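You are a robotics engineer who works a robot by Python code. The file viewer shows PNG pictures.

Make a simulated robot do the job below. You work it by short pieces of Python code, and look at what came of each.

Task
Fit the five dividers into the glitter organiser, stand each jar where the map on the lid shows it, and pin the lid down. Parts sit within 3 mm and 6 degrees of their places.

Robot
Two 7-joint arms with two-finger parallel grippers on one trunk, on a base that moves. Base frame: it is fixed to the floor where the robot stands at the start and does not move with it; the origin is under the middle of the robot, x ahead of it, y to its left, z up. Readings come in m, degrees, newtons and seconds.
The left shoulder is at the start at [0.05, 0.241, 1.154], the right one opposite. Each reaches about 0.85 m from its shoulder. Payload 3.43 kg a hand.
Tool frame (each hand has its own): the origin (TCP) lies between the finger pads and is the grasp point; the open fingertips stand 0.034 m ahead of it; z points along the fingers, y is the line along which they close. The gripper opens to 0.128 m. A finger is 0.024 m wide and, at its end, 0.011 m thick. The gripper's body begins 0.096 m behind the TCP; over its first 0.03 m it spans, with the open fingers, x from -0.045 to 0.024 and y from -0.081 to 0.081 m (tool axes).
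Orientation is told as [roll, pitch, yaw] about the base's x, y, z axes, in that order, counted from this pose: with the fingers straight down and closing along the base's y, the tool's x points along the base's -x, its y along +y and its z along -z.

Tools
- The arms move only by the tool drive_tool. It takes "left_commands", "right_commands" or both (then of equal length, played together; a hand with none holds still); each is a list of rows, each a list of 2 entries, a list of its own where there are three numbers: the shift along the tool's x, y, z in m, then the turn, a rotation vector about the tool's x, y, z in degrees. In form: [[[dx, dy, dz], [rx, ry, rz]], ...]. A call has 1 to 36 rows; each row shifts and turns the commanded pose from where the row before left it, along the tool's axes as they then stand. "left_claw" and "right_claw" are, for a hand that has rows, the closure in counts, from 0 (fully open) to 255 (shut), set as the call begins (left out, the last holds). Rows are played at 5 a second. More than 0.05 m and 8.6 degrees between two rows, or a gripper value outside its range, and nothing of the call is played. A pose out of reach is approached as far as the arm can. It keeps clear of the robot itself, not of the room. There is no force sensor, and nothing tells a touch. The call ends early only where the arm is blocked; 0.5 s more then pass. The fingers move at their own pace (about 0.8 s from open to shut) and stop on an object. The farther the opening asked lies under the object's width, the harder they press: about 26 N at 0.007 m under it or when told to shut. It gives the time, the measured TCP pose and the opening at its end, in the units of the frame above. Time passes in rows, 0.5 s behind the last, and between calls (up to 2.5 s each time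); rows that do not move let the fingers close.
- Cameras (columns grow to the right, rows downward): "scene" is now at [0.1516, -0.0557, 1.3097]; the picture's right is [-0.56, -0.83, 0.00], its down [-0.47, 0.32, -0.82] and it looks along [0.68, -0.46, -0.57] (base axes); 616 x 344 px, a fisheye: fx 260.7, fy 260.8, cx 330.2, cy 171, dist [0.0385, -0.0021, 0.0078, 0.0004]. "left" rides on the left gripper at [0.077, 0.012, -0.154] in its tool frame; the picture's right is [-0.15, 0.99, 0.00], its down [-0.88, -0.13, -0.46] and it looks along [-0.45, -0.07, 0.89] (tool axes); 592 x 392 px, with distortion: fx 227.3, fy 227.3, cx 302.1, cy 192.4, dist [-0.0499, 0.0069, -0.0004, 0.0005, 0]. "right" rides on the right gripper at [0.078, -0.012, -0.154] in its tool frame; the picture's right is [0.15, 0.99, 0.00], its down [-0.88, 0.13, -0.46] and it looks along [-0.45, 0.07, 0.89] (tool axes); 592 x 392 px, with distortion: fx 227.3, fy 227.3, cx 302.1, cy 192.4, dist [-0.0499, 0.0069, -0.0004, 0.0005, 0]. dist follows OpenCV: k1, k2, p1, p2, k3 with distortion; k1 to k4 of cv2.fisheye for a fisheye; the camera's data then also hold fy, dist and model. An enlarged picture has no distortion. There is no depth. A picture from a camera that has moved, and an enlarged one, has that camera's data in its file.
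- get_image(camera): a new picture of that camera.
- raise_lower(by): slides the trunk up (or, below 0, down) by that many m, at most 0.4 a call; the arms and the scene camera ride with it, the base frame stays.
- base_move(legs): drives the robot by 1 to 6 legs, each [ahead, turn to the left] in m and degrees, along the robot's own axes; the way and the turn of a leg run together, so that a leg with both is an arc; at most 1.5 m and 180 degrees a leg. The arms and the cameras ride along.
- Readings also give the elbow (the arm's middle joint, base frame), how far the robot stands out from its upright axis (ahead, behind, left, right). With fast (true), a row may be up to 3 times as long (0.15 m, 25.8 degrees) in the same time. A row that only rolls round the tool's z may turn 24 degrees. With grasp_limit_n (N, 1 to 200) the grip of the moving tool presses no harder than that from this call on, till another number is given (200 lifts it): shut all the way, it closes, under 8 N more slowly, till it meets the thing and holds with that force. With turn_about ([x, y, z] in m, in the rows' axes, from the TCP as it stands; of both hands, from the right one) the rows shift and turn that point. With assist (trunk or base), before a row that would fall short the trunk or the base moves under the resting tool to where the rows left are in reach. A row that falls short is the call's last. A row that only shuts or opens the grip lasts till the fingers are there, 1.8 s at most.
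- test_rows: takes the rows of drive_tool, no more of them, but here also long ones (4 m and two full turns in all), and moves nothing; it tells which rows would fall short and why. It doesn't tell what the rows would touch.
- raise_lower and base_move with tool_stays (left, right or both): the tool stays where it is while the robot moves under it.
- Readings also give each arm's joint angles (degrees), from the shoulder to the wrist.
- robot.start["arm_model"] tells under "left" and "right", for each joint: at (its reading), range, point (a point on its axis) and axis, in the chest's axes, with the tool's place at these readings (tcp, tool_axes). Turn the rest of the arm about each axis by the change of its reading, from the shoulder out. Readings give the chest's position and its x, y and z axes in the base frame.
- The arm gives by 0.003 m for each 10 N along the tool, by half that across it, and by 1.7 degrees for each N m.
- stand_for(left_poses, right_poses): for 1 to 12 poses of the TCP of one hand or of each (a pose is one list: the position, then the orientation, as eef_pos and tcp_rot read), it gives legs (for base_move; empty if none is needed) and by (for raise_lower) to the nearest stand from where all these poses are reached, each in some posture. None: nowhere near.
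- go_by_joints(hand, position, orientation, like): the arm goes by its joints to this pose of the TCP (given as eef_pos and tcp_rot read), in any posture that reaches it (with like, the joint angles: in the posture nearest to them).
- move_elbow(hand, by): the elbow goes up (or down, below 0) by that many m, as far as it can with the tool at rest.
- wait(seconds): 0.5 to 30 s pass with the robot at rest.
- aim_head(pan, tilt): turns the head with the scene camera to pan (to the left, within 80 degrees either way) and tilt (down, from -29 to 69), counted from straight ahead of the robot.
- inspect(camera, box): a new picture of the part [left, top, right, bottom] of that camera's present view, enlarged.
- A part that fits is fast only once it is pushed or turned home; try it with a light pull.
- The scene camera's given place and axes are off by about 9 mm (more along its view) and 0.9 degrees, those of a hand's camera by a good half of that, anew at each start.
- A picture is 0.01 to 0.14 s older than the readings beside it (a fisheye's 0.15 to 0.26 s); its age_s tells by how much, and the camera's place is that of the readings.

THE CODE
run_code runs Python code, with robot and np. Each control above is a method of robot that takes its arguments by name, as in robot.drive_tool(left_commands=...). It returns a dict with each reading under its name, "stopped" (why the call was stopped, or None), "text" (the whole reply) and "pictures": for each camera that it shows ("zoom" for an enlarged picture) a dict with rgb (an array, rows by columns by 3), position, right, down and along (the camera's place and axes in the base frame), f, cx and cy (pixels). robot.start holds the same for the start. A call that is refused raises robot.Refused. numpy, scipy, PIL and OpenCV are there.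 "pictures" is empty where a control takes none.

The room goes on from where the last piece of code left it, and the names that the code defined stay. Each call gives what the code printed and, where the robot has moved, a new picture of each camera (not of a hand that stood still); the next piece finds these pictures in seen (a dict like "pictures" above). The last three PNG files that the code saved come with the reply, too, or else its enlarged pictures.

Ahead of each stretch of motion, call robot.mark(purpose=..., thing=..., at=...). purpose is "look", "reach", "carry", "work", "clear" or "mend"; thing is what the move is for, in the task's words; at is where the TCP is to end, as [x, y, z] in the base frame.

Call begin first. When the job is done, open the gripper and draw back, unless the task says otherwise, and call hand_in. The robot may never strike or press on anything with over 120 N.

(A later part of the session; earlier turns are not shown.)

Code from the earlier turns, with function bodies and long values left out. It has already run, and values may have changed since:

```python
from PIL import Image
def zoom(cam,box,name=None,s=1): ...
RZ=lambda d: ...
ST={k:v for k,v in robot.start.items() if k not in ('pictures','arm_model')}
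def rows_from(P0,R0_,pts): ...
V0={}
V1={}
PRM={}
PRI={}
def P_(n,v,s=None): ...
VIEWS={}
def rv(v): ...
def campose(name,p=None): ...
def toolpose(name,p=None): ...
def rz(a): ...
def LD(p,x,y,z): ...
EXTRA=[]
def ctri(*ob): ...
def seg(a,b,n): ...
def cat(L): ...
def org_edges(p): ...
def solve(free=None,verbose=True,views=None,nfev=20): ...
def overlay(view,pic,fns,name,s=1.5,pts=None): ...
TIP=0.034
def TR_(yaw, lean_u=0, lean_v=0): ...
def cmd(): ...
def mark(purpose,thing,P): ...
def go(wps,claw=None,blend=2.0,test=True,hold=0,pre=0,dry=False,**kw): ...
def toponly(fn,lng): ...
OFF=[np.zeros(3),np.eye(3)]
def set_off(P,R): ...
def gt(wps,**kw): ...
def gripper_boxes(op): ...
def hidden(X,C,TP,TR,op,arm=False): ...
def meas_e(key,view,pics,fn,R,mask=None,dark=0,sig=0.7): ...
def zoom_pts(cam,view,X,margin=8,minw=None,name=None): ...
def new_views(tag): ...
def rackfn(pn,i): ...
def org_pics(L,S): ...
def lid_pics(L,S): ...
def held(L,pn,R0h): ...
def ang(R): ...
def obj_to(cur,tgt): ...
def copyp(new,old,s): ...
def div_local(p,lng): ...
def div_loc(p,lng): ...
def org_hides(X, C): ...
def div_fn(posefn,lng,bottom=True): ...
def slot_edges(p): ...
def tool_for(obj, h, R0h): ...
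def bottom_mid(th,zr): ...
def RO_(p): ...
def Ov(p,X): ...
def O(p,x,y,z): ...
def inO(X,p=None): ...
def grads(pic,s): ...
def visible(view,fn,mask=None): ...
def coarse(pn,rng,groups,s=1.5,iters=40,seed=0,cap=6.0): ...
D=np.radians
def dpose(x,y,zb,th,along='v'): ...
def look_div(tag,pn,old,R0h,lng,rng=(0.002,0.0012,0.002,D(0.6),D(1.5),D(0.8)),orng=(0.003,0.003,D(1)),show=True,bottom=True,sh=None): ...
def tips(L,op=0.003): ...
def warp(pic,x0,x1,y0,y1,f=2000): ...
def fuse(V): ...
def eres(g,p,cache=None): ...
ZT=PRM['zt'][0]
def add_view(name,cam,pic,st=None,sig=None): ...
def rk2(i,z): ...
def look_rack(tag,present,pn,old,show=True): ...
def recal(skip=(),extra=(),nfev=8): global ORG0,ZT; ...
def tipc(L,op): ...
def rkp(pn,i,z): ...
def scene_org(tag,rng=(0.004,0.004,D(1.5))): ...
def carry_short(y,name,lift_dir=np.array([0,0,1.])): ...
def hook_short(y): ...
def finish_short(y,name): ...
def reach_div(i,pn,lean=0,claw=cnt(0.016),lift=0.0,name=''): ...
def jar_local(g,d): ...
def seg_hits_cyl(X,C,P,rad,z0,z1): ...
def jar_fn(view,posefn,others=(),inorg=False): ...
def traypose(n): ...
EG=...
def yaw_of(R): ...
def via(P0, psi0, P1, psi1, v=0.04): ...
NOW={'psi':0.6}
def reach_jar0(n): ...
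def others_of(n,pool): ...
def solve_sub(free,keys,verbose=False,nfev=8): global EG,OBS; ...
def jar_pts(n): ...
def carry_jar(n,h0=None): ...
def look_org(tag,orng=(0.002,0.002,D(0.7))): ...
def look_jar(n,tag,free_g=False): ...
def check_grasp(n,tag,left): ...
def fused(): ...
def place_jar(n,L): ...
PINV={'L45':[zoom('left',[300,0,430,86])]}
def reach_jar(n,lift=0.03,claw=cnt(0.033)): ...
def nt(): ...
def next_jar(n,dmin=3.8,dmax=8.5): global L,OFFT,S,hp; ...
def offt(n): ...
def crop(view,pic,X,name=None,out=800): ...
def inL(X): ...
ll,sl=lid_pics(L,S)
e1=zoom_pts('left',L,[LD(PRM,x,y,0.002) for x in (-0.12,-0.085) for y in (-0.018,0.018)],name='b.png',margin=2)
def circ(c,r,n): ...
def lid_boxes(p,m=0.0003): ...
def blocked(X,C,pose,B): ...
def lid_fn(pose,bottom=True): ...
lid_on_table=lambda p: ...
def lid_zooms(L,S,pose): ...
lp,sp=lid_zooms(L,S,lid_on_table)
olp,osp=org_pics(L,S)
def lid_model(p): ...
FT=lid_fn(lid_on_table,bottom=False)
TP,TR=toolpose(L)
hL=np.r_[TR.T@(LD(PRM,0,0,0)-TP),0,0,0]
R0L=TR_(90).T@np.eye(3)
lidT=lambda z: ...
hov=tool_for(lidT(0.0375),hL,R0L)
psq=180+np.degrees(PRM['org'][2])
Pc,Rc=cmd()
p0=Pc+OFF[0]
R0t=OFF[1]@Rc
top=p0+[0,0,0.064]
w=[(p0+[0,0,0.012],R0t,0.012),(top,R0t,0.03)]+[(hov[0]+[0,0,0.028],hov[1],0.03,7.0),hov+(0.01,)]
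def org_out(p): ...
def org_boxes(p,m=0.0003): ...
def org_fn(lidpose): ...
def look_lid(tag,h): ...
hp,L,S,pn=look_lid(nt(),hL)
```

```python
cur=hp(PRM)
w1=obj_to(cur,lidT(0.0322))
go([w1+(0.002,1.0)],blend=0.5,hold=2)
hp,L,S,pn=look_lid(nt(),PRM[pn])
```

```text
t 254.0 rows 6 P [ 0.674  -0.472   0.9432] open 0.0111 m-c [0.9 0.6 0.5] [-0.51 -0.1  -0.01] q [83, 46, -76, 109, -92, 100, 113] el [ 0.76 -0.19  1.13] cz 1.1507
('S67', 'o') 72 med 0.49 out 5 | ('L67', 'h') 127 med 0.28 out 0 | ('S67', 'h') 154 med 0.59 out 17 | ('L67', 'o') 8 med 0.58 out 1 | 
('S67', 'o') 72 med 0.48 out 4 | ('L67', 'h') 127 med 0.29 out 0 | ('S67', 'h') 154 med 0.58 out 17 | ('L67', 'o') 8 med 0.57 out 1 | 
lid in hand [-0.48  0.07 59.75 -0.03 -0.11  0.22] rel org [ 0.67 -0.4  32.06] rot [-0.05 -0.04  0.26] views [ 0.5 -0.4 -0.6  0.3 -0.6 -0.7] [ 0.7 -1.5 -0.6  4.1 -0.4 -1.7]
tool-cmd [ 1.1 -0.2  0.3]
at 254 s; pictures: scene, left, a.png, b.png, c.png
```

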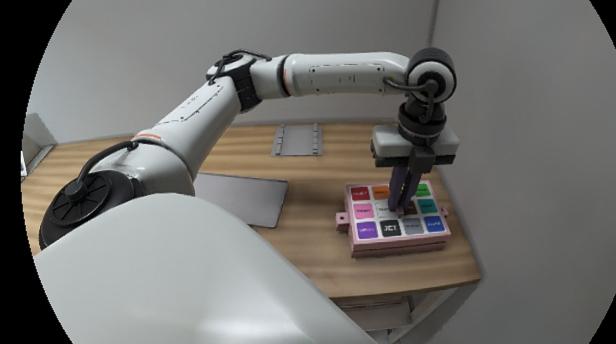

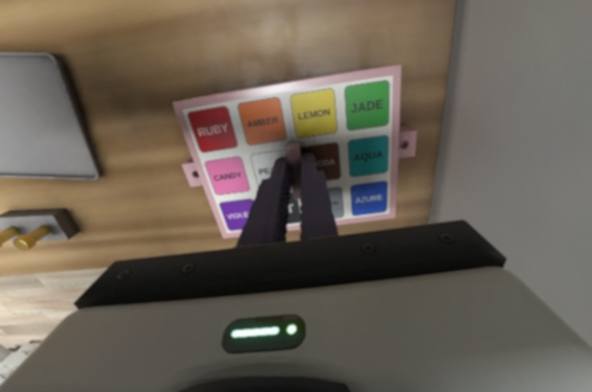

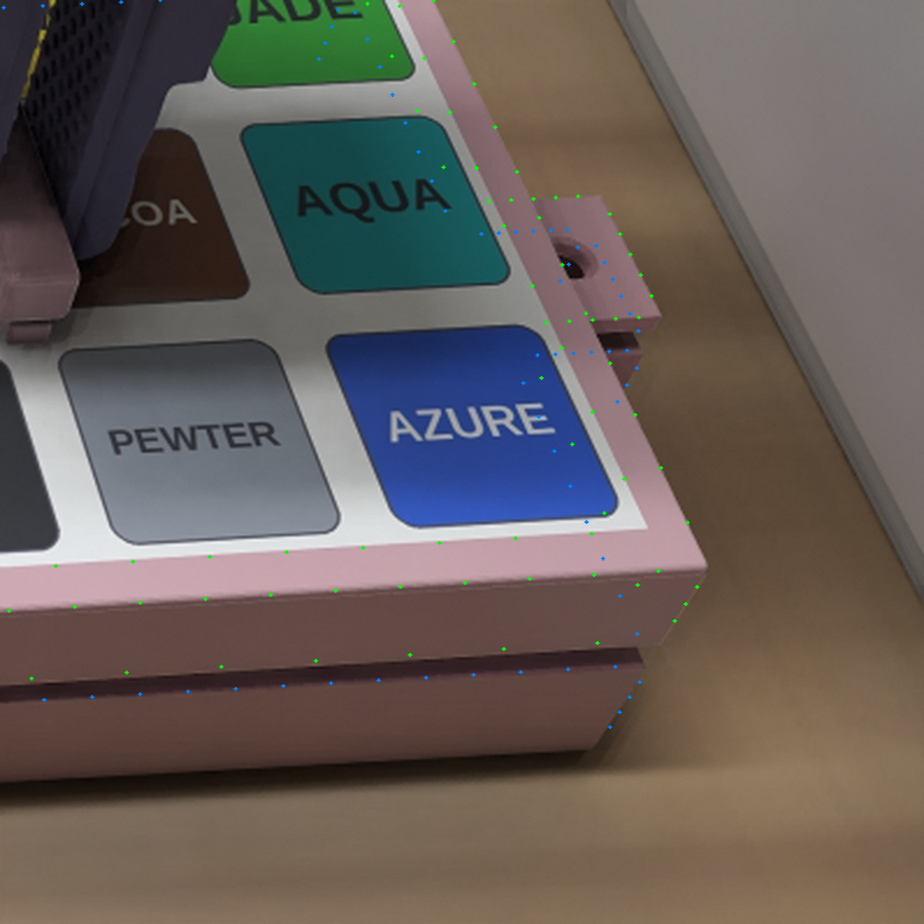

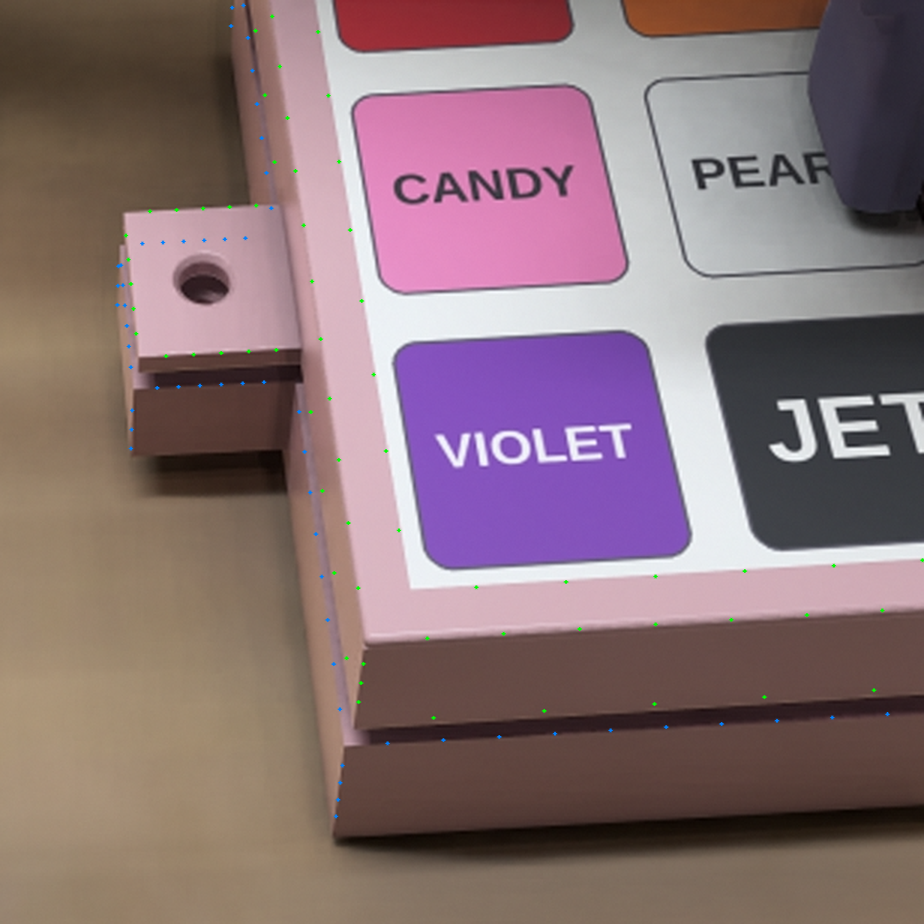

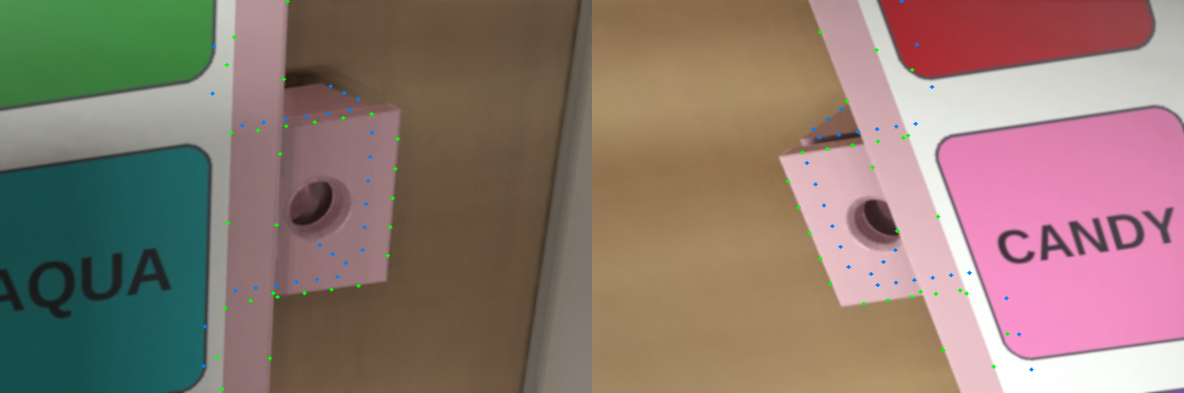

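```python
P_('lg2',[0.0935,0.0715,-0.0008],[0.0005,0.0005,0.002])
def lid_model(p):
    a,b,H,la,lb,e,ee,te,hx,hr=p['lg'];A,B,zb=p['lg2'];L=[]
    for s in (1,-1):
        L+=[seg((-a+0.003,s*b,H),(a-0.003,s*b,H),18),seg((s*a,-b+0.003,H),(s*a,b-0.003,H),14)]
        L+=[seg((-la+0.003,s*lb,H),(la-0.003,s*lb,H),14),seg((s*la,-lb+0.003,H),(s*la,lb-0.003,H),10)]
        L+=[seg((-a+0.003,s*B,zb),(a-0.003,s*B,zb),12),seg((s*ee,-e+0.002,te),(s*ee,e-0.002,te),5)]
        for t in (1,-1):
            L+=[seg((s*A,t*(e+0.003),zb),(s*A,t*(b-0.003),zb),4),seg((s*(a+0.002),t*e,te),(s*(ee-0.002),t*e,te),5),seg((s*A,t*B,0.003),(s*A,t*B,H-0.003),3)]
    return cat(L)
def lid_boxes(p,m=0.0003):
    a,b,H,la,lb,e,ee,te,hx,hr=p['lg'];zb=p['lg2'][2]
    return [(np.array([-a+m,-b+m,zb+m]),np.array([a-m,b-m,H-m])),(np.array([-ee+m,-e+m,zb+m]),np.array([ee-m,e-m,te-m])),(np.array([-0.006,-0.026,H]),np.array([0.006,0.026,0.039]))]
print(VIEWS['S66']['C']-VIEWS['S67']['C'],ang(VIEWS['S66']['R']@VIEWS['S67']['R'].T))
def same_view(p):
    (C0,R0_),(C1,R1_)=campose('S66',p),campose('S67',p)
    return np.r_[(C0-C1)/0.00005,D(ang(R0_@R1_.T))/0.0001]
EXTRA.append(same_view)
for v in ('S66','S67'): PRM['view_'+v][:]=0
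for R_ in (4,3,3):
    for t in ('66','67'):
        l,s='L'+t,'S'+t;hp_=held(l,'hl66',R0L);FL=lid_fn(hp_);FO=org_fn(hp_)
        meas_e((l,'h'),l,EG[(l,'h')]['pics'],FL,R_+1);meas_e((s,'h'),s,EG[(s,'h')]['pics'],FL,R_);meas_e((s,'o'),s,EG[(s,'o')]['pics'],FO,R_);meas_e((l,'o'),l,EG[(l,'o')]['pics'],FO,2*R_)
    solve(free=['hl66','lg','lg2']+['view_'+v for v in ('L66','S66','L67','S67')],views=['L66','S66','L67','S67'])
EXTRA.remove(same_view)
print(PRM['lg']*1000,PRM['lg2']*1000)
for t in ('66','67'):
    P,R=held('L'+t,'hl66',R0L)(PRM)
    print(t,'rel org',np.round(inO(P)*1000,2),'rot',np.round(ang(RO_(PRM).T@R@RZ(-90)),2),np.round(PRM['view_L'+t]*1000,1),np.round(PRM['view_S'+t]*1000,1))
so=EG[('S67','o')]['pics'];overlay('S67',so[0],[FL,FO],'a.png');overlay('S67',so[1],[FL,FO],'b.png')
hp=held('L67','hl66',R0L);pn='hl66'
```

```text
[0. 0. 0.] [0. 0. 0.]
('S66', 'o') 70 med 0.29 out 4 | ('L66', 'h') 127 med 0.24 out 2 | ('S66', 'h') 154 med 0.39 out 11 | ('L66', 'o') 9 med 0.31 out 1 | ('S67', 'o') 71 med 0.33 out 11 | ('L67', 'h') 127 med 0.18 out 0 | ('S67', 'h') 154 med 0.41 out 1 | ('L67', 'o') 8 med 0.31 out 1 | 
('S66', 'o') 70 med 0.32 out 2 | ('L66', 'h') 127 med 0.25 out 0 | ('S66', 'h') 154 med 0.41 out 8 | ('L66', 'o') 9 med 0.21 out 1 | ('S67', 'o') 71 med 0.32 out 9 | ('L67', 'h') 127 med 0.19 out 1 | ('S67', 'h') 154 med 0.42 out 1 | ('L67', 'o') 8 med 0.24 out 0 | 
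('S66', 'o') 70 med 0.32 out 2 | ('L66', 'h') 127 med 0.25 out 0 | ('S66', 'h') 154 med 0.41 out 8 | ('L66', 'o') 9 med 0.21 out 1 | ('S67', 'o') 71 med 0.32 out 9 | ('L67', 'h') 127 med 0.19 out 1 | ('S67', 'h') 154 med 0.42 out 1 | ('L67', 'o') 8 med 0.24 out 0 | 
[ 93.2646  71.8077  21.3519  86.6268  64.5823  13.0233 117.5773   2.3494 106.5      4.5   ] [93.5109 71.6737 -1.6123]
66 rel org [ 0.15 -0.42 37.16] rot [-0.17  0.05 -0.23] [ 0.2 -0.3 -0.   0.2  0.4  0. ] [ 0.1 -0.8  0.4  2.2 -0.6 -0.8]
67 rel org [ 0.68 -0.52 32.18] rot [-0.2  -0.01  0.28] [ 0.6 -0.5  0.1 -0.6  0.  -0.7] [ 0.  -0.8  0.3  2.2 -0.5 -0.8]
at 254 s; pictures: a.png, b.png
```

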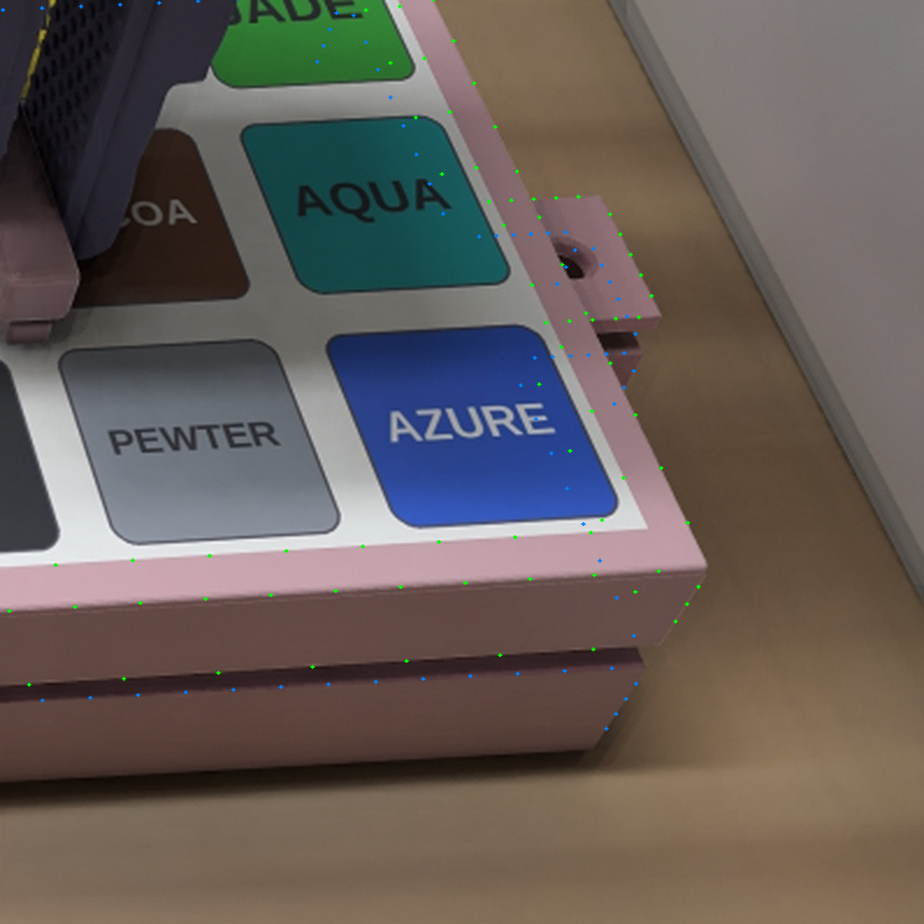

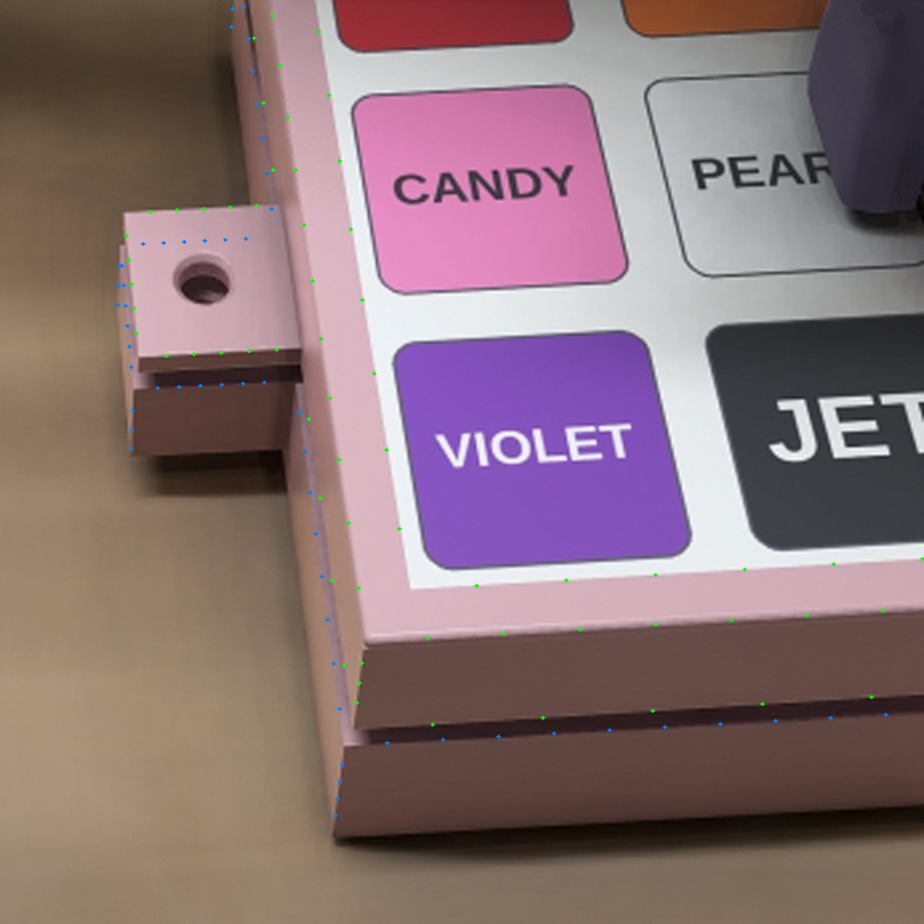

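```python
cur=hp(PRM)
w=[obj_to(cur,lidT(0.0318))+(0.001,0.5),obj_to(cur,lidT(0.0275))+(0.0015,)]
go(w,blend=0.5,hold=1)
print('tool-cmd',np.round((fused()[0]-cmd()[0])*1000,1))
def look_lid2(tag,h,sview='S67'):
    L,S=new_views(tag);pn='hl'+tag;P_(pn,h.copy(),[0.001,0.0006,0.002,D(0.5),D(1.5),D(0.5)])
    hp=held(L,pn,R0L);FL=lid_fn(hp);FO=org_fn(hp)
    dC=np.linalg.norm(VIEWS[S]['C']-VIEWS[sview]['C']);same=dC<1e-6
    if same: PRM['view_'+S]=PRM['view_'+sview].copy()
    lp,sp=lid_zooms(L,S,hp)
    c=lambda x0,x1,y0,y1:[O(PRM,x,y,z) for x in (x0,x1) for y in (y0,y1) for z in (0,0.045)]
    so=[zoom_pts('scene',S,c(-0.075,0.03,y0,y1),margin=3) for y0,y1 in ((-0.12,-0.03),(0.03,0.12))]
    lo=[zoom_pts('left',L,c(-0.02,0.02,y0,y1),margin=3) for y0,y1 in ((-0.12,-0.09),(0.09,0.12))]
    coarse(pn,(0.0015,0.001,0.0025,D(0.7),D(1.5),D(0.5)),[(L,lp,FL)],iters=15)
    for R_ in (4,3,3):
        meas_e((L,'h'),L,lp,FL,R_+1);meas_e((S,'h'),S,sp+so,FL,R_)
        solve(free=[pn,'view_'+L]+([] if same else ['view_'+S]),views=[L,S],verbose=R_==3)
    P,R=hp(PRM)
    print('same view',same,'lid in hand',np.round(PRM[pn]*([1000]*3+[57.3]*3),2),'rel org',np.round(inO(P)*1000,2),'rot',np.round(ang(RO_(PRM).T@R@RZ(-90)),2),'views',np.round(PRM['view_'+L]*1000,1))
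    print('tool-cmd',np.round((toolpose(L)[0]-cmd()[0])*1000,1))
    overlay(S,so[0],[FL,FO],'a.png');overlay(S,so[1],[FL,FO],'b.png')
    Image.fromarray(np.hstack([overlay(L,p,[FL,FO],None,1.0) for p in lo])).save('c.png')
    return hp,L,S,pn
hp,L,S,pn=look_lid2(nt(),PRM[pn])
```

```text
t 255.4 rows 6 P [ 0.6723 -0.4719  0.9388] open 0.0111 m-c [-0.1  0.3  0.8] [-0.32 -0.01 -0.23] q [83, 46, -76, 109, -92, 100, 113] el [ 0.76 -0.19  1.13] cz 1.1507
tool-cmd [0.  0.7 1.2]
('L68', 'h') 127 med 0.3 out 5 | ('S68', 'h') 154 med 0.41 out 5 | 
('L68', 'h') 127 med 0.3 out 5 | ('S68', 'h') 154 med 0.41 out 5 | 
same view False lid in hand [-0.58  0.02 60.34 -0.11 -0.1   0.21] rel org [-1.13  1.18 27.69] rot [ 0.17  0.06 -0.24] views [ 0.1 -0.1 -0.  -0.3  0.3  0.3]
tool-cmd [0.1 0.7 1.2]
at 255 s; pictures: scene, left, a.png, b.png, c.png
```

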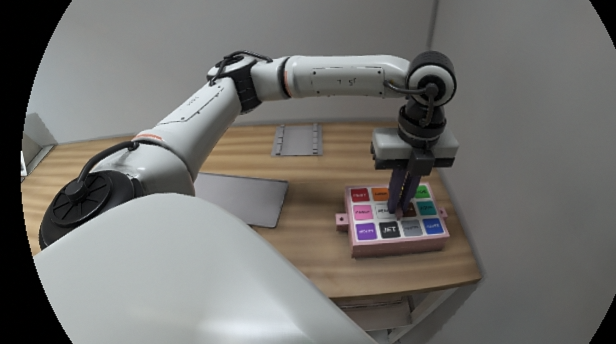

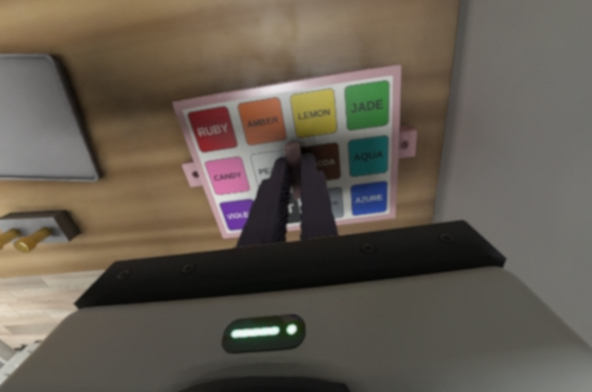

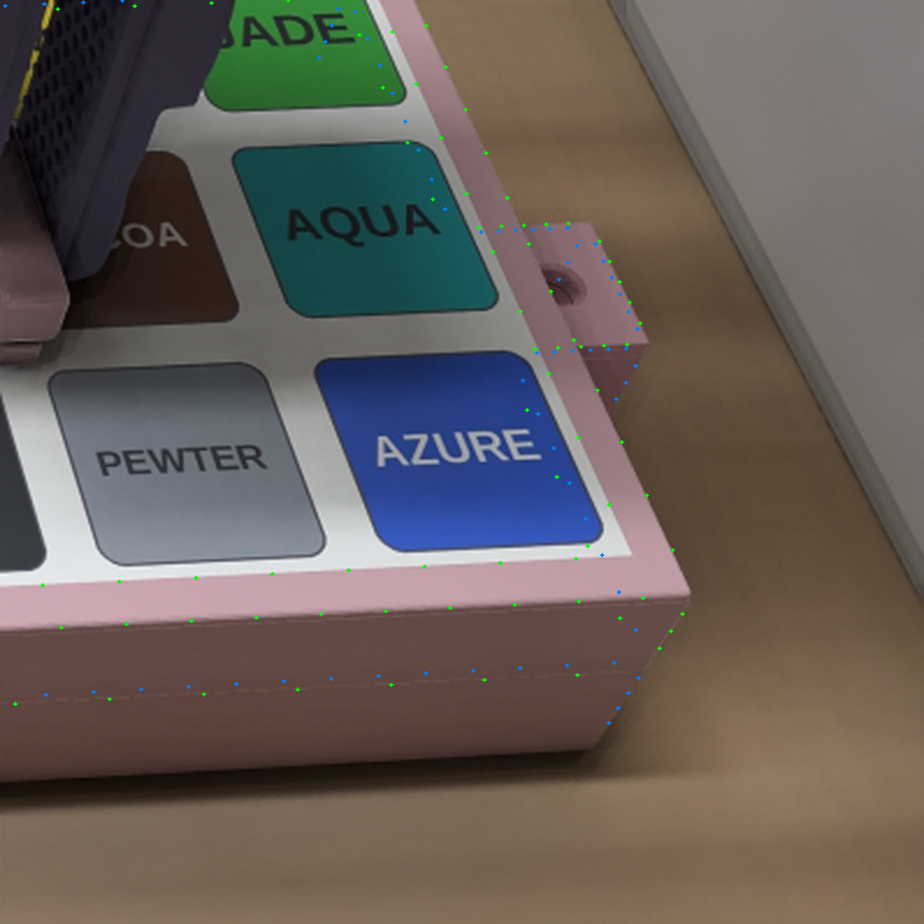

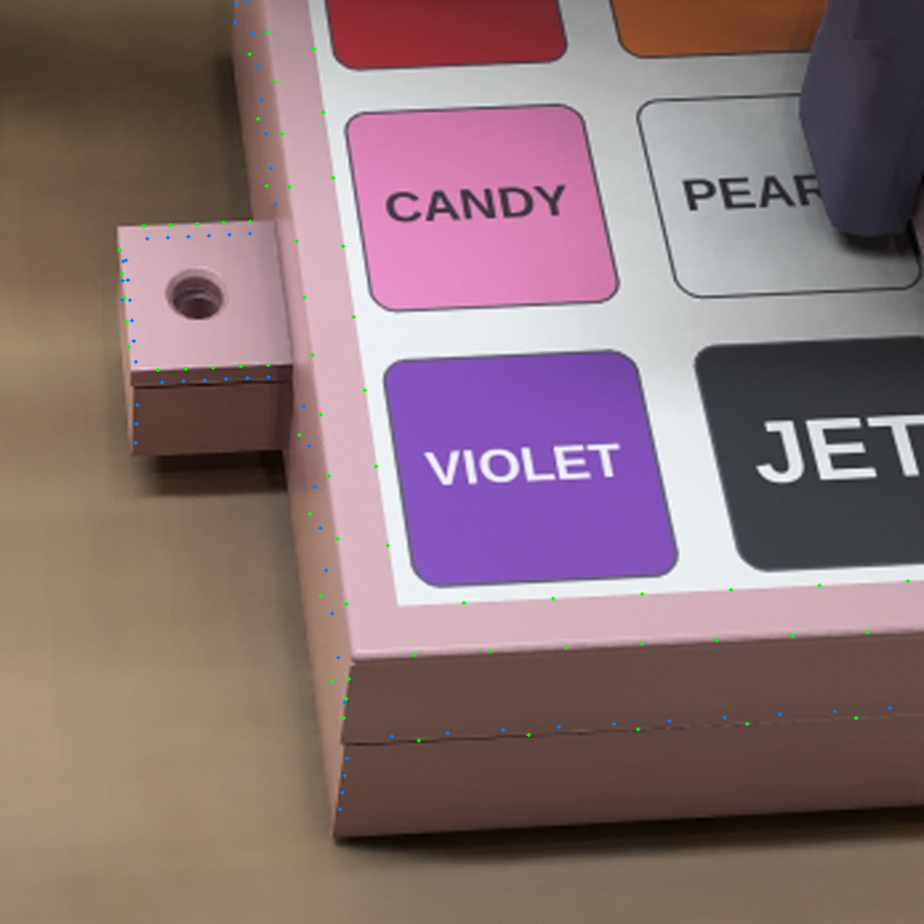

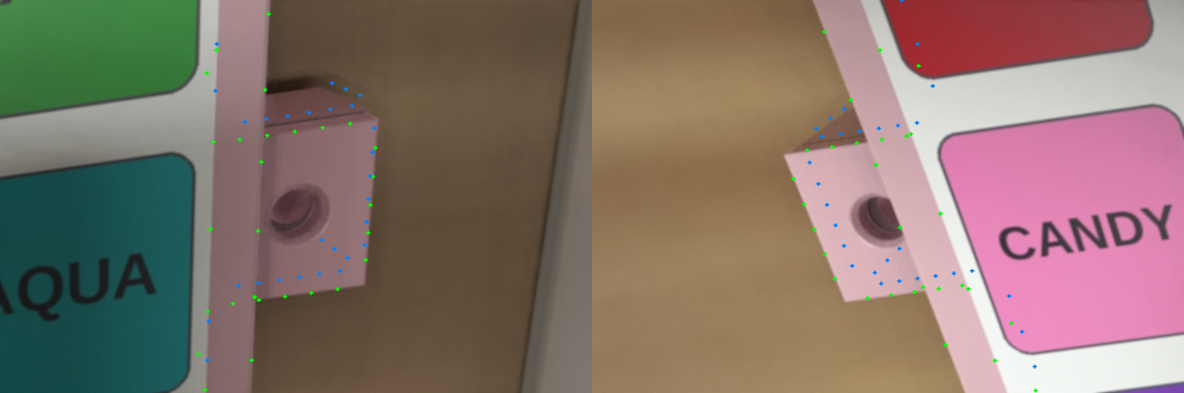

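```python
Pc,Rc=cmd()
mark('work','lid: press home',Pc+OFF[0]-[0,0,0.004])
go([(Pc-[0,0,0.0045],Rc,0.0025)],blend=0.3,hold=1)
print('tool-cmd',np.round((fused()[0]-cmd()[0])*1000,1))
L,S=new_views(nt())
pz=zoom('left',[0,195,95,265],'a.png',1.5);PINV[L]=pz
zoom('scene',[330,172,455,272],'b.png',1.5)
print(PINV.keys(),L)
```

```text
t 256.3 rows 4 P [ 0.6722 -0.472   0.9385] open 0.0111 m-c [-0.2  0.2  5. ] [-0.42  0.09 -0.23] q [83, 46, -76, 109, -92, 100, 113] el [ 0.77 -0.19  1.12] cz 1.1508
tool-cmd [-0.2  0.5  5.2]
dict_keys(['L45', 'L69']) L69
at 256 s; pictures: scene, a.png, b.png
```

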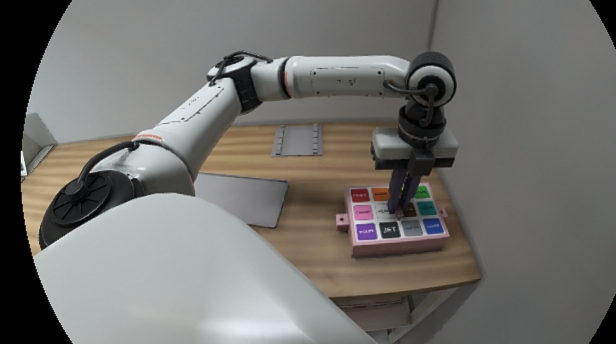

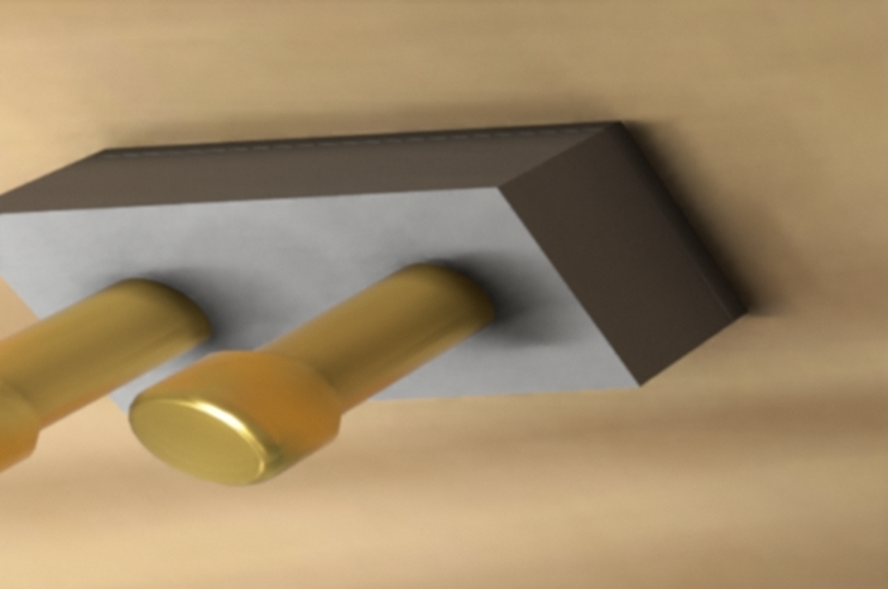

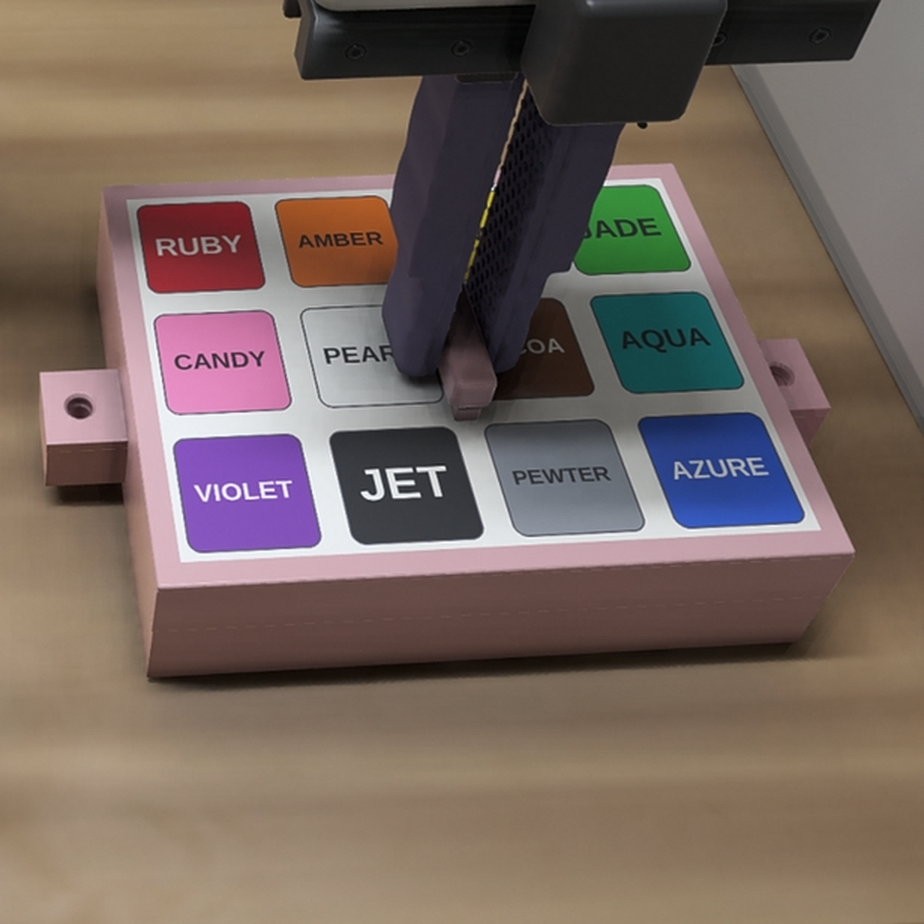

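```python
Xp=[[0.621+du,v,ZT+z] for du in (-0.025,0.025) for v in (-0.05,-0.158) for z in (0,0.055)]
cS2=crop('S2',V1['trayR'],Xp,'a.png');cS1=crop('S1',V0['trayR'],Xp,'b.png');cL45=crop('L45',PINV['L45'],Xp,'c.png')
for v in ('S2','S1','L45','L69'): print(v,campose(v)[0])
print(V1['trayR']['f'],V0['trayR']['f'],V0['tray']['f'],PINV['L45']['f'])
```

```text
Traceback (most recent call last):
  File "code117", line 2, in <module>
    cS2=crop('S2',V1['trayR'],Xp,'a.png');cS1=crop('S1',V0['trayR'],Xp,'b.png');cL45=crop('L45',PINV['L45'],Xp,'c.png')
                                                                                     ~~~~^^^^^^^^^^^^^^^^^^^^^^^^^^^^^^
  File "code105", line 2, in crop
    uv=cproj(view,pic,X,1);lo=uv.min(0)-6;hi=uv.max(0)+6
  File "code24", line 12, in cproj
    q=dict(pic,position=np.zeros(3),right=[1,0,0],down=[0,1,0],along=[0,0,1]); return (proj(q,c)+0.5)*s-0.5
ValueError: dictionary update sequence element #0 has length 9; 2 is required
at 256 s; pictures: a.png, b.png
```

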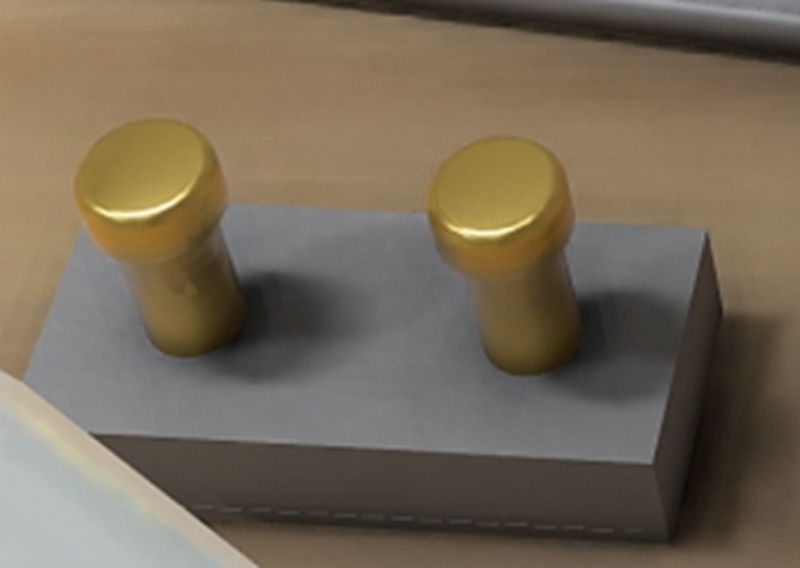

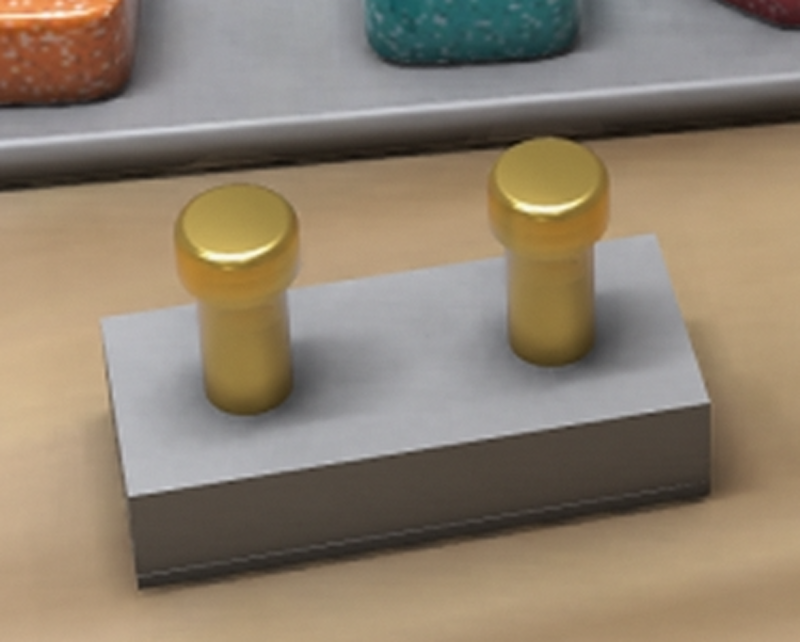

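```python
print(len(PINV['L45']))
pl=[p for p in PINV['L45'] if p]
for v in ('S2','S1','L45','L69'): print(v,campose(v)[0])
cL45=crop('L45',pl[0],Xp,'c.png')
# block corners
print('near-right top',ctri(('S2',cS2,(654,463),1),('S1',cS1,(711,403),1),('L69',pz,(641,385),1.5)))
print('far-right top',ctri(('S2',cS2,(707,230),1),('S1',cS1,(656,235),1),('L69',pz,(499,187),1.5)))
print('near-right bot',ctri(('S2',cS2,(671,540),1),('S1',cS1,(710,494),1),('L69',pz,(748,313),1.5)))
print('far-left top',ctri(('S2',cS2,(90,203),1),('S1',cS1,(102,320),1)))
print('P2 top',ctri(('S2',cS2,(497,185),1),('S1',cS1,(548,173),1),('L69',pz,(198,440),1.5)))
print('P1 top',ctri(('S2',cS2,(143,168),1),('S1',cS1,(236,221),1)))
```

```text
1
S2 [ 0.3045 -0.2374  1.3071]
S1 [ 0.1559 -0.0068  1.3204]
L45 [ 0.6753 -0.1021  1.0788]
L69 [ 0.7453 -0.4876  1.0972]
near-right top (array([ 0.5977, -0.1463,  0.8692]), array([0.2027, 0.1073, 0.121 ]))
far-right top (array([ 0.6371, -0.1492,  0.8691]), array([0.293 , 0.1672, 0.1681]))
near-right bot (array([ 0.5976, -0.1462,  0.8498]), array([0.4012, 0.1498, 0.2658]))
far-left top (array([ 0.6418, -0.0598,  0.8711]), array([0.0698, 0.0698]))
P2 top (array([ 0.6193, -0.1269,  0.903 ]), array([0.1895, 0.0709, 0.2127]))
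P1 top (array([ 0.6221, -0.0791,  0.9038]), array([0.1431, 0.1431]))
at 256 s; pictures: c.png
```

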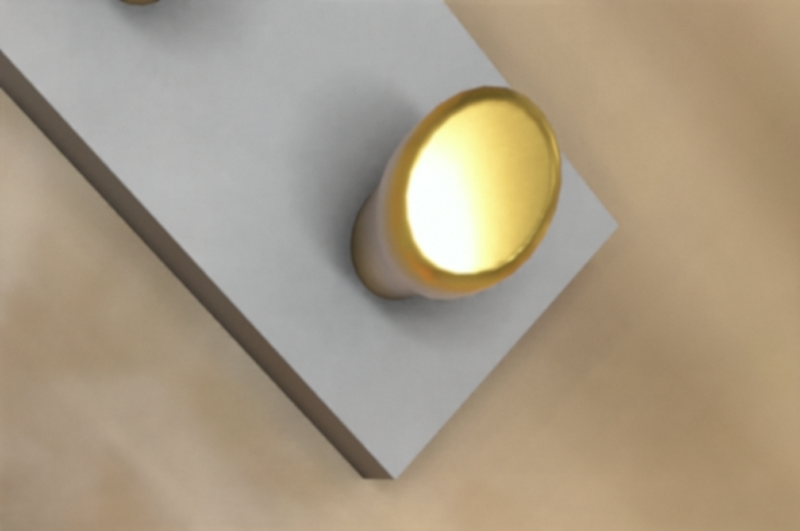

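```python
P_('pg',[0.007,0.023,0.009,0.034,0.002,0.003,0.016],[0.001,0.003,0.001,0.003,0.001,0.001,0.005])
P_('pin1',[0.6221,-0.0791,0.8693],[0.003]*3);P_('pin2',[0.6193,-0.1269,0.8693],[0.003]*3)
def pin_fn(view,pose,shaft=False):
    C=campose(view)[0]
    def fn(p):
        rn,hn,rh,H,f,rs,ls=p['pg'];P,R=pose(p);c=R.T@(C-P);a0=np.arctan2(c[1],c[0]);X=[];T=[]
        er=lambda a:np.array([np.cos(a),np.sin(a),0]);et=lambda a:np.array([-np.sin(a),np.cos(a),0]);ez=np.array([0,0,1.])
        dh=np.hypot(c[0],c[1])
        def lines(r,z0,z1,n):
            b=np.arccos(min(r/dh,1))
            for s in (1,-1):
                for z in np.linspace(z0,z1,n): X.append(r*er(a0+s*b)+z*ez);T.append(ez)
        def fil(r,z,angs):
            for a in angs:
                q=r*er(a0+a)+z*ez;d=q-c;th=np.arctan2(d@er(a0+a),-d[2]);X.append(q+f*(np.cos(th)*er(a0+a)+np.sin(th)*ez));T.append(et(a0+a))
        lines(rn,0.0015,hn-0.002,10);lines(rh,hn+f,H-f,4)
        fil(rh-f,H-f,D(np.arange(100,261,10)))
        fil(rh-f,hn+f,D(np.array([-80,-70,-60,60,70,80])))
        for a in D(np.arange(-80,81,16)): X.append(rn*er(a0+a));T.append(et(a0+a))
        if shaft:
            lines(rs,-ls+0.0025,-0.001,12)
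            for a in D(np.arange(-60,61,20)): X.append((rs-p['ptip'][0])*er(a0+a)-ls*ez);T.append(et(a0+a))
        return P+np.array(X)@R.T,np.array(T)@R.T
    def mask(i,X,C_):
        rn,hn,rh,H,f,rs,ls=PRM['pg'];P,R=pose(PRM);x=R.T@(X-P);c=R.T@(C_-P)
        for r,z0,z1 in ((rh+0.0004,hn+0.0005,H-0.0005),(rn+0.0004,0,hn)):
            if x[2]<z0-1e-6:
                for z in np.linspace(z0,z1,14):
                    q=x+(c-x)*(z-x[2])/(c[2]-x[2])
                    if np.hypot(q[0],q[1])<r: return False
        return True
    fn.mask=mask
    return fn
P_('ptip',[0.001],[0.0005])
inblock=lambda k:(lambda p:(p['pin%d'%k].copy(),np.eye(3)))
PV={'S1':[V0['trayR']],'S2':[V1['trayR']],'L45':pl,'L69':[pz]}
keys=[]
for R_ in (6,4,3):
    keys=[]
    for v in PV:
        for k in (1,2):
            if v=='L45' and k==1: continue
            meas_e((v,'pin',k),v,PV[v],pin_fn(v,inblock(k)),R_ if v[0]=='S' else 2*R_,sig=0.7 if v[0]=='S' else 1.5);keys.append((v,'pin',k))
    solve_sub(['pg','pin1','pin2','view_L69','view_L45'],keys,verbose=True)
print(PRM['pg']*1000,PRM['pin1'],PRM['pin2'])
overlay('S1',cS1,[pin_fn('S1',inblock(k)) for k in (1,2)],'a.png',1)
overlay('L69',pz,[pin_fn('L69',inblock(k)) for k in (1,2)],'b.png')
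overlay('L45',cL45,[pin_fn('L45',inblock(2))],'c.png',1)
am=robot.start['arm_model']['left'];print(am.keys() if hasattr(am,'keys') else am)
print(am)
```

```text
('S1', 'pin', 1) 58 med 0.18 out 0 | ('S1', 'pin', 2) 58 med 0.16 out 4 | ('S2', 'pin', 1) 56 med 0.24 out 4 | ('S2', 'pin', 2) 56 med 0.28 out 2 | ('L45', 'pin', 2) 0 med None out 0 | ('L69', 'pin', 1) 28 med 0.38 out 4 | ('L69', 'pin', 2) 60 med 0.36 out 6 | 
('S1', 'pin', 1) 58 med 0.17 out 0 | ('S1', 'pin', 2) 58 med 0.14 out 2 | ('S2', 'pin', 1) 56 med 0.22 out 0 | ('S2', 'pin', 2) 56 med 0.24 out 0 | ('L45', 'pin', 2) 0 med None out 0 | ('L69', 'pin', 1) 28 med 0.14 out 0 | ('L69', 'pin', 2) 60 med 0.32 out 5 | 
('S1', 'pin', 1) 58 med 0.17 out 0 | ('S1', 'pin', 2) 58 med 0.14 out 2 | ('S2', 'pin', 1) 56 med 0.22 out 0 | ('S2', 'pin', 2) 56 med 0.23 out 0 | ('L45', 'pin', 2) 0 med None out 0 | ('L69', 'pin', 1) 30 med 0.1 out 0 | ('L69', 'pin', 2) 59 med 0.31 out 4 | 
[ 6.8521 23.6918  9.2859 33.9766  1.7947  3.     16.    ] [ 0.6223 -0.079   0.87  ] [ 0.6186 -0.1267  0.8699]
dict_keys(['at', 'range', 'point', 'axis', 'slides', 'tcp', 'tool_axes'])
{'at': [112.58, 0.92, -74.63, 81.34, -68.95, 107.77, -93.1], 'range': [[-66.0, 170.0], [-23.0, 147.0], [-147.0, 147.0], [2.0, 144.0], [-164.0, 164.0], [-115.0, 115.0], [-172.0, 172.0]], 'point': [[0.05, 0.1767, 0.0], [0.05, 0.2411, 0.0], [0.1359, 0.2427, 0.0357], [0.3344, 0.2269, 0.124], [0.358, 0.1388, 0.1602], [0.3687, -0.0551, 0.2226], [0.3687, -0.0551, 0.1676]], 'axis': [[0.0, -1.0, 0.0], [-0.384, 0.0, 0.9233], [-0.9232, -0.0161, -0.384], [0.3742, -0.2651, -0.8886], [-0.0525, 0.9507, -0.3057], [0.9985, 0.0551, -0.0001], [0.0001, 0.0005, 1.0]], 'slides': [False, False, False, False, False, False, False], 'tcp': [0.3687, -0.0552, -0.0134], 'tool_axes': [[-1.0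, -0.001, 0.0001], [-0.001, 1.0, -0.0005], [-0.0001, -0.0005, -1.0]]}
at 256 s; pictures: a.png, b.png, c.png
```

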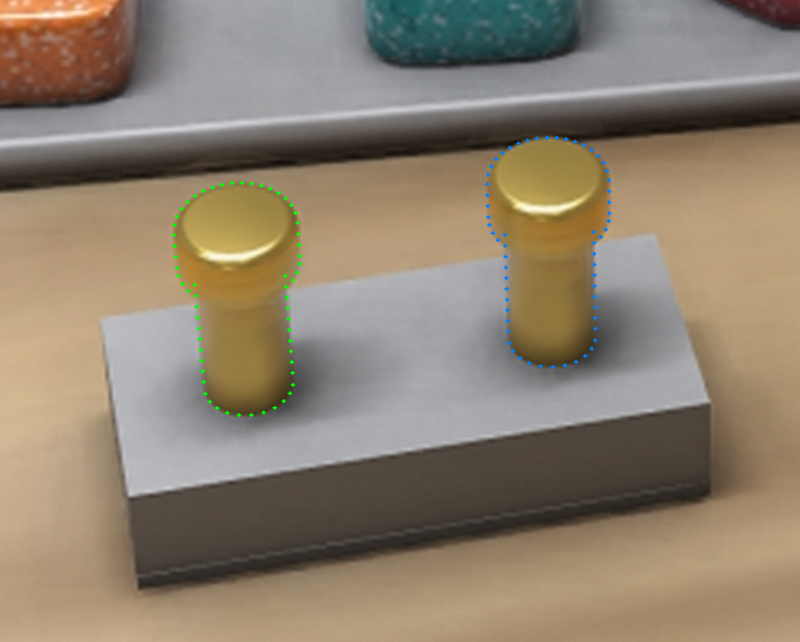

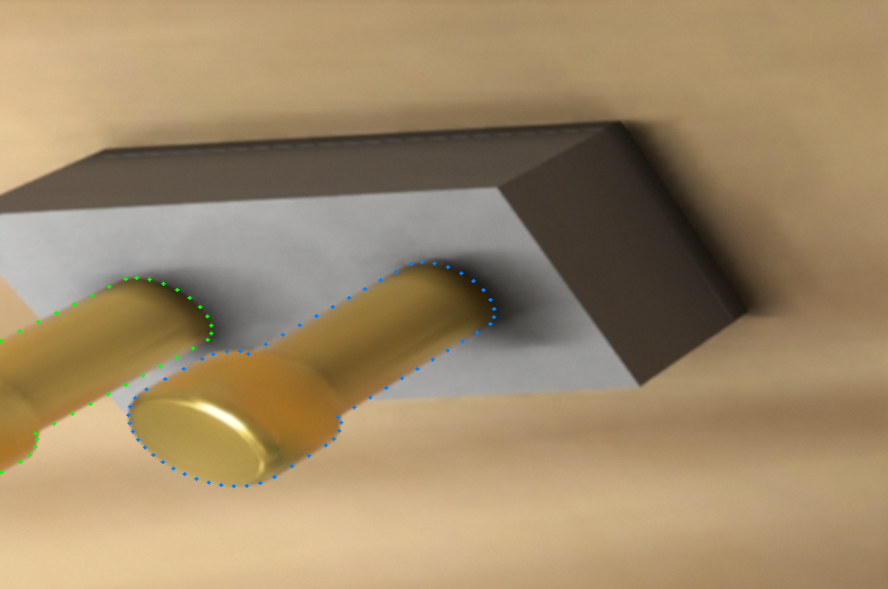

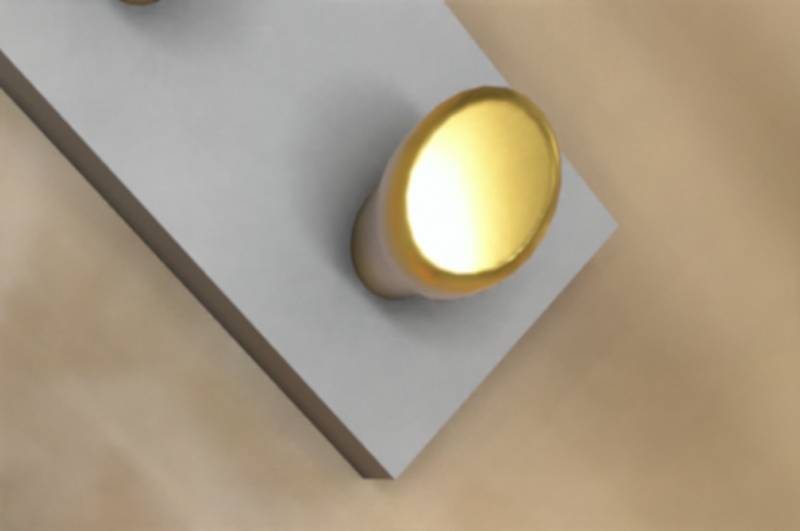

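```python
def TL(psi,al): return RZ(psi-180)@TR_(180,al,0)
DH=0.0065;HX=0.002;HC=0.0288
def pin_tool(P,psi,al):
    R=TL(psi,al);return np.array(P)+[0,0,HC]-R@np.array([HX,0,TIP-DH]),R
holeL=O(PRM,0,0.1066,0.0302);holeW=O(PRM,0,-0.1066,0.0302)
def trial(ws):
    P0,R0_=cmd();pts=[]
    a=(P0,R0_)
    for w in ws:
        n=max(1,int(np.ceil(max(np.linalg.norm(w[0]-a[0])/0.09,np.linalg.norm(ang(w[1]@a[1].T))/25))))
        rvv=D(ang(w[1]@a[1].T))
        for k in range(1,n+1): pts.append((a[0]+(w[0]-a[0])*k/n,rv(rvv*k/n)@a[1]))
        a=w
    rows=rows_from(P0,R0_,pts);t=robot.test_rows(left_commands=rows);return len(rows),t['text'][:400]
up=lambda w,z:(w[0]+[0,0,z],w[1])
am=robot.start['arm_model']['left']
def fk(q):
    R=np.eye(3);t=np.zeros(3);pts=[]
    for i in range(7):
        a=np.array(am['axis'][i]);p=np.array(am['point'][i]);Ri=rv(a/np.linalg.norm(a)*D(q[i]-am['at'][i]));pts.append(R@p+t);t=t+R@(p-Ri@p);R=R@Ri
    return R@np.array(am['tcp'])+t,R@np.array(am['tool_axes']).T,pts
print([k for k in ST if 'chest' in k])
for al in (15,18,20,23):
  for psi in (185,205,225):
    a=pin_tool(PRM['pin2'],psi,al);b=pin_tool(holeL,225,al);c=pin_tool(PRM['pin1'],psi,al);d=pin_tool(holeW,225,al)
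    print(al,psi,trial([up(cmd(),0.035),up(a,0.04),a,up(a,0.05),up(b,0.03),b,up(b,0.03),up(c,0.04),c,up(c,0.07),up(d,0.06),d]))
```

```text
['chest position', 'chest axes']
15 185 (25, 'every row is in reach')
15 205 (25, 'every row is in reach')
15 225 (25, 'left hand would fall short: row 4, 5, 6, 7, 8, 17 (row 4: joint 4 at its end (1 is at the shoulder); short by 0.023 m and 3.0 degrees; another posture of the arm reaches the last pose; with assist the robot looks for a place from which the rows are in reach)')
18 185 (25, 'every row is in reach')
18 205 (25, 'every row is in reach')
18 225 (25, 'left hand would fall short: row 5, 17 (row 5: joint 4 at its end (1 is at the shoulder); short by 0.09 m and 12.0 degrees; another posture of the arm reaches the last pose; with assist the robot looks for a place from which the rows are in reach)')
20 185 (25, 'every row is in reach')
20 205 (25, 'every row is in reach')
20 225 (25, 'left hand would fall short: row 17 (row 17: joint 2 at its end (1 is at the shoulder); short by 0.018 m and 0.0 degrees; another posture of the arm reaches the last pose; with assist the robot looks for a place from which the rows are in reach)')
23 185 (25, 'every row is in reach')
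23 205 (25, 'every row is in reach')
23 225 (25, 'every row is in reach')
at 256 s; pictures: scene
```

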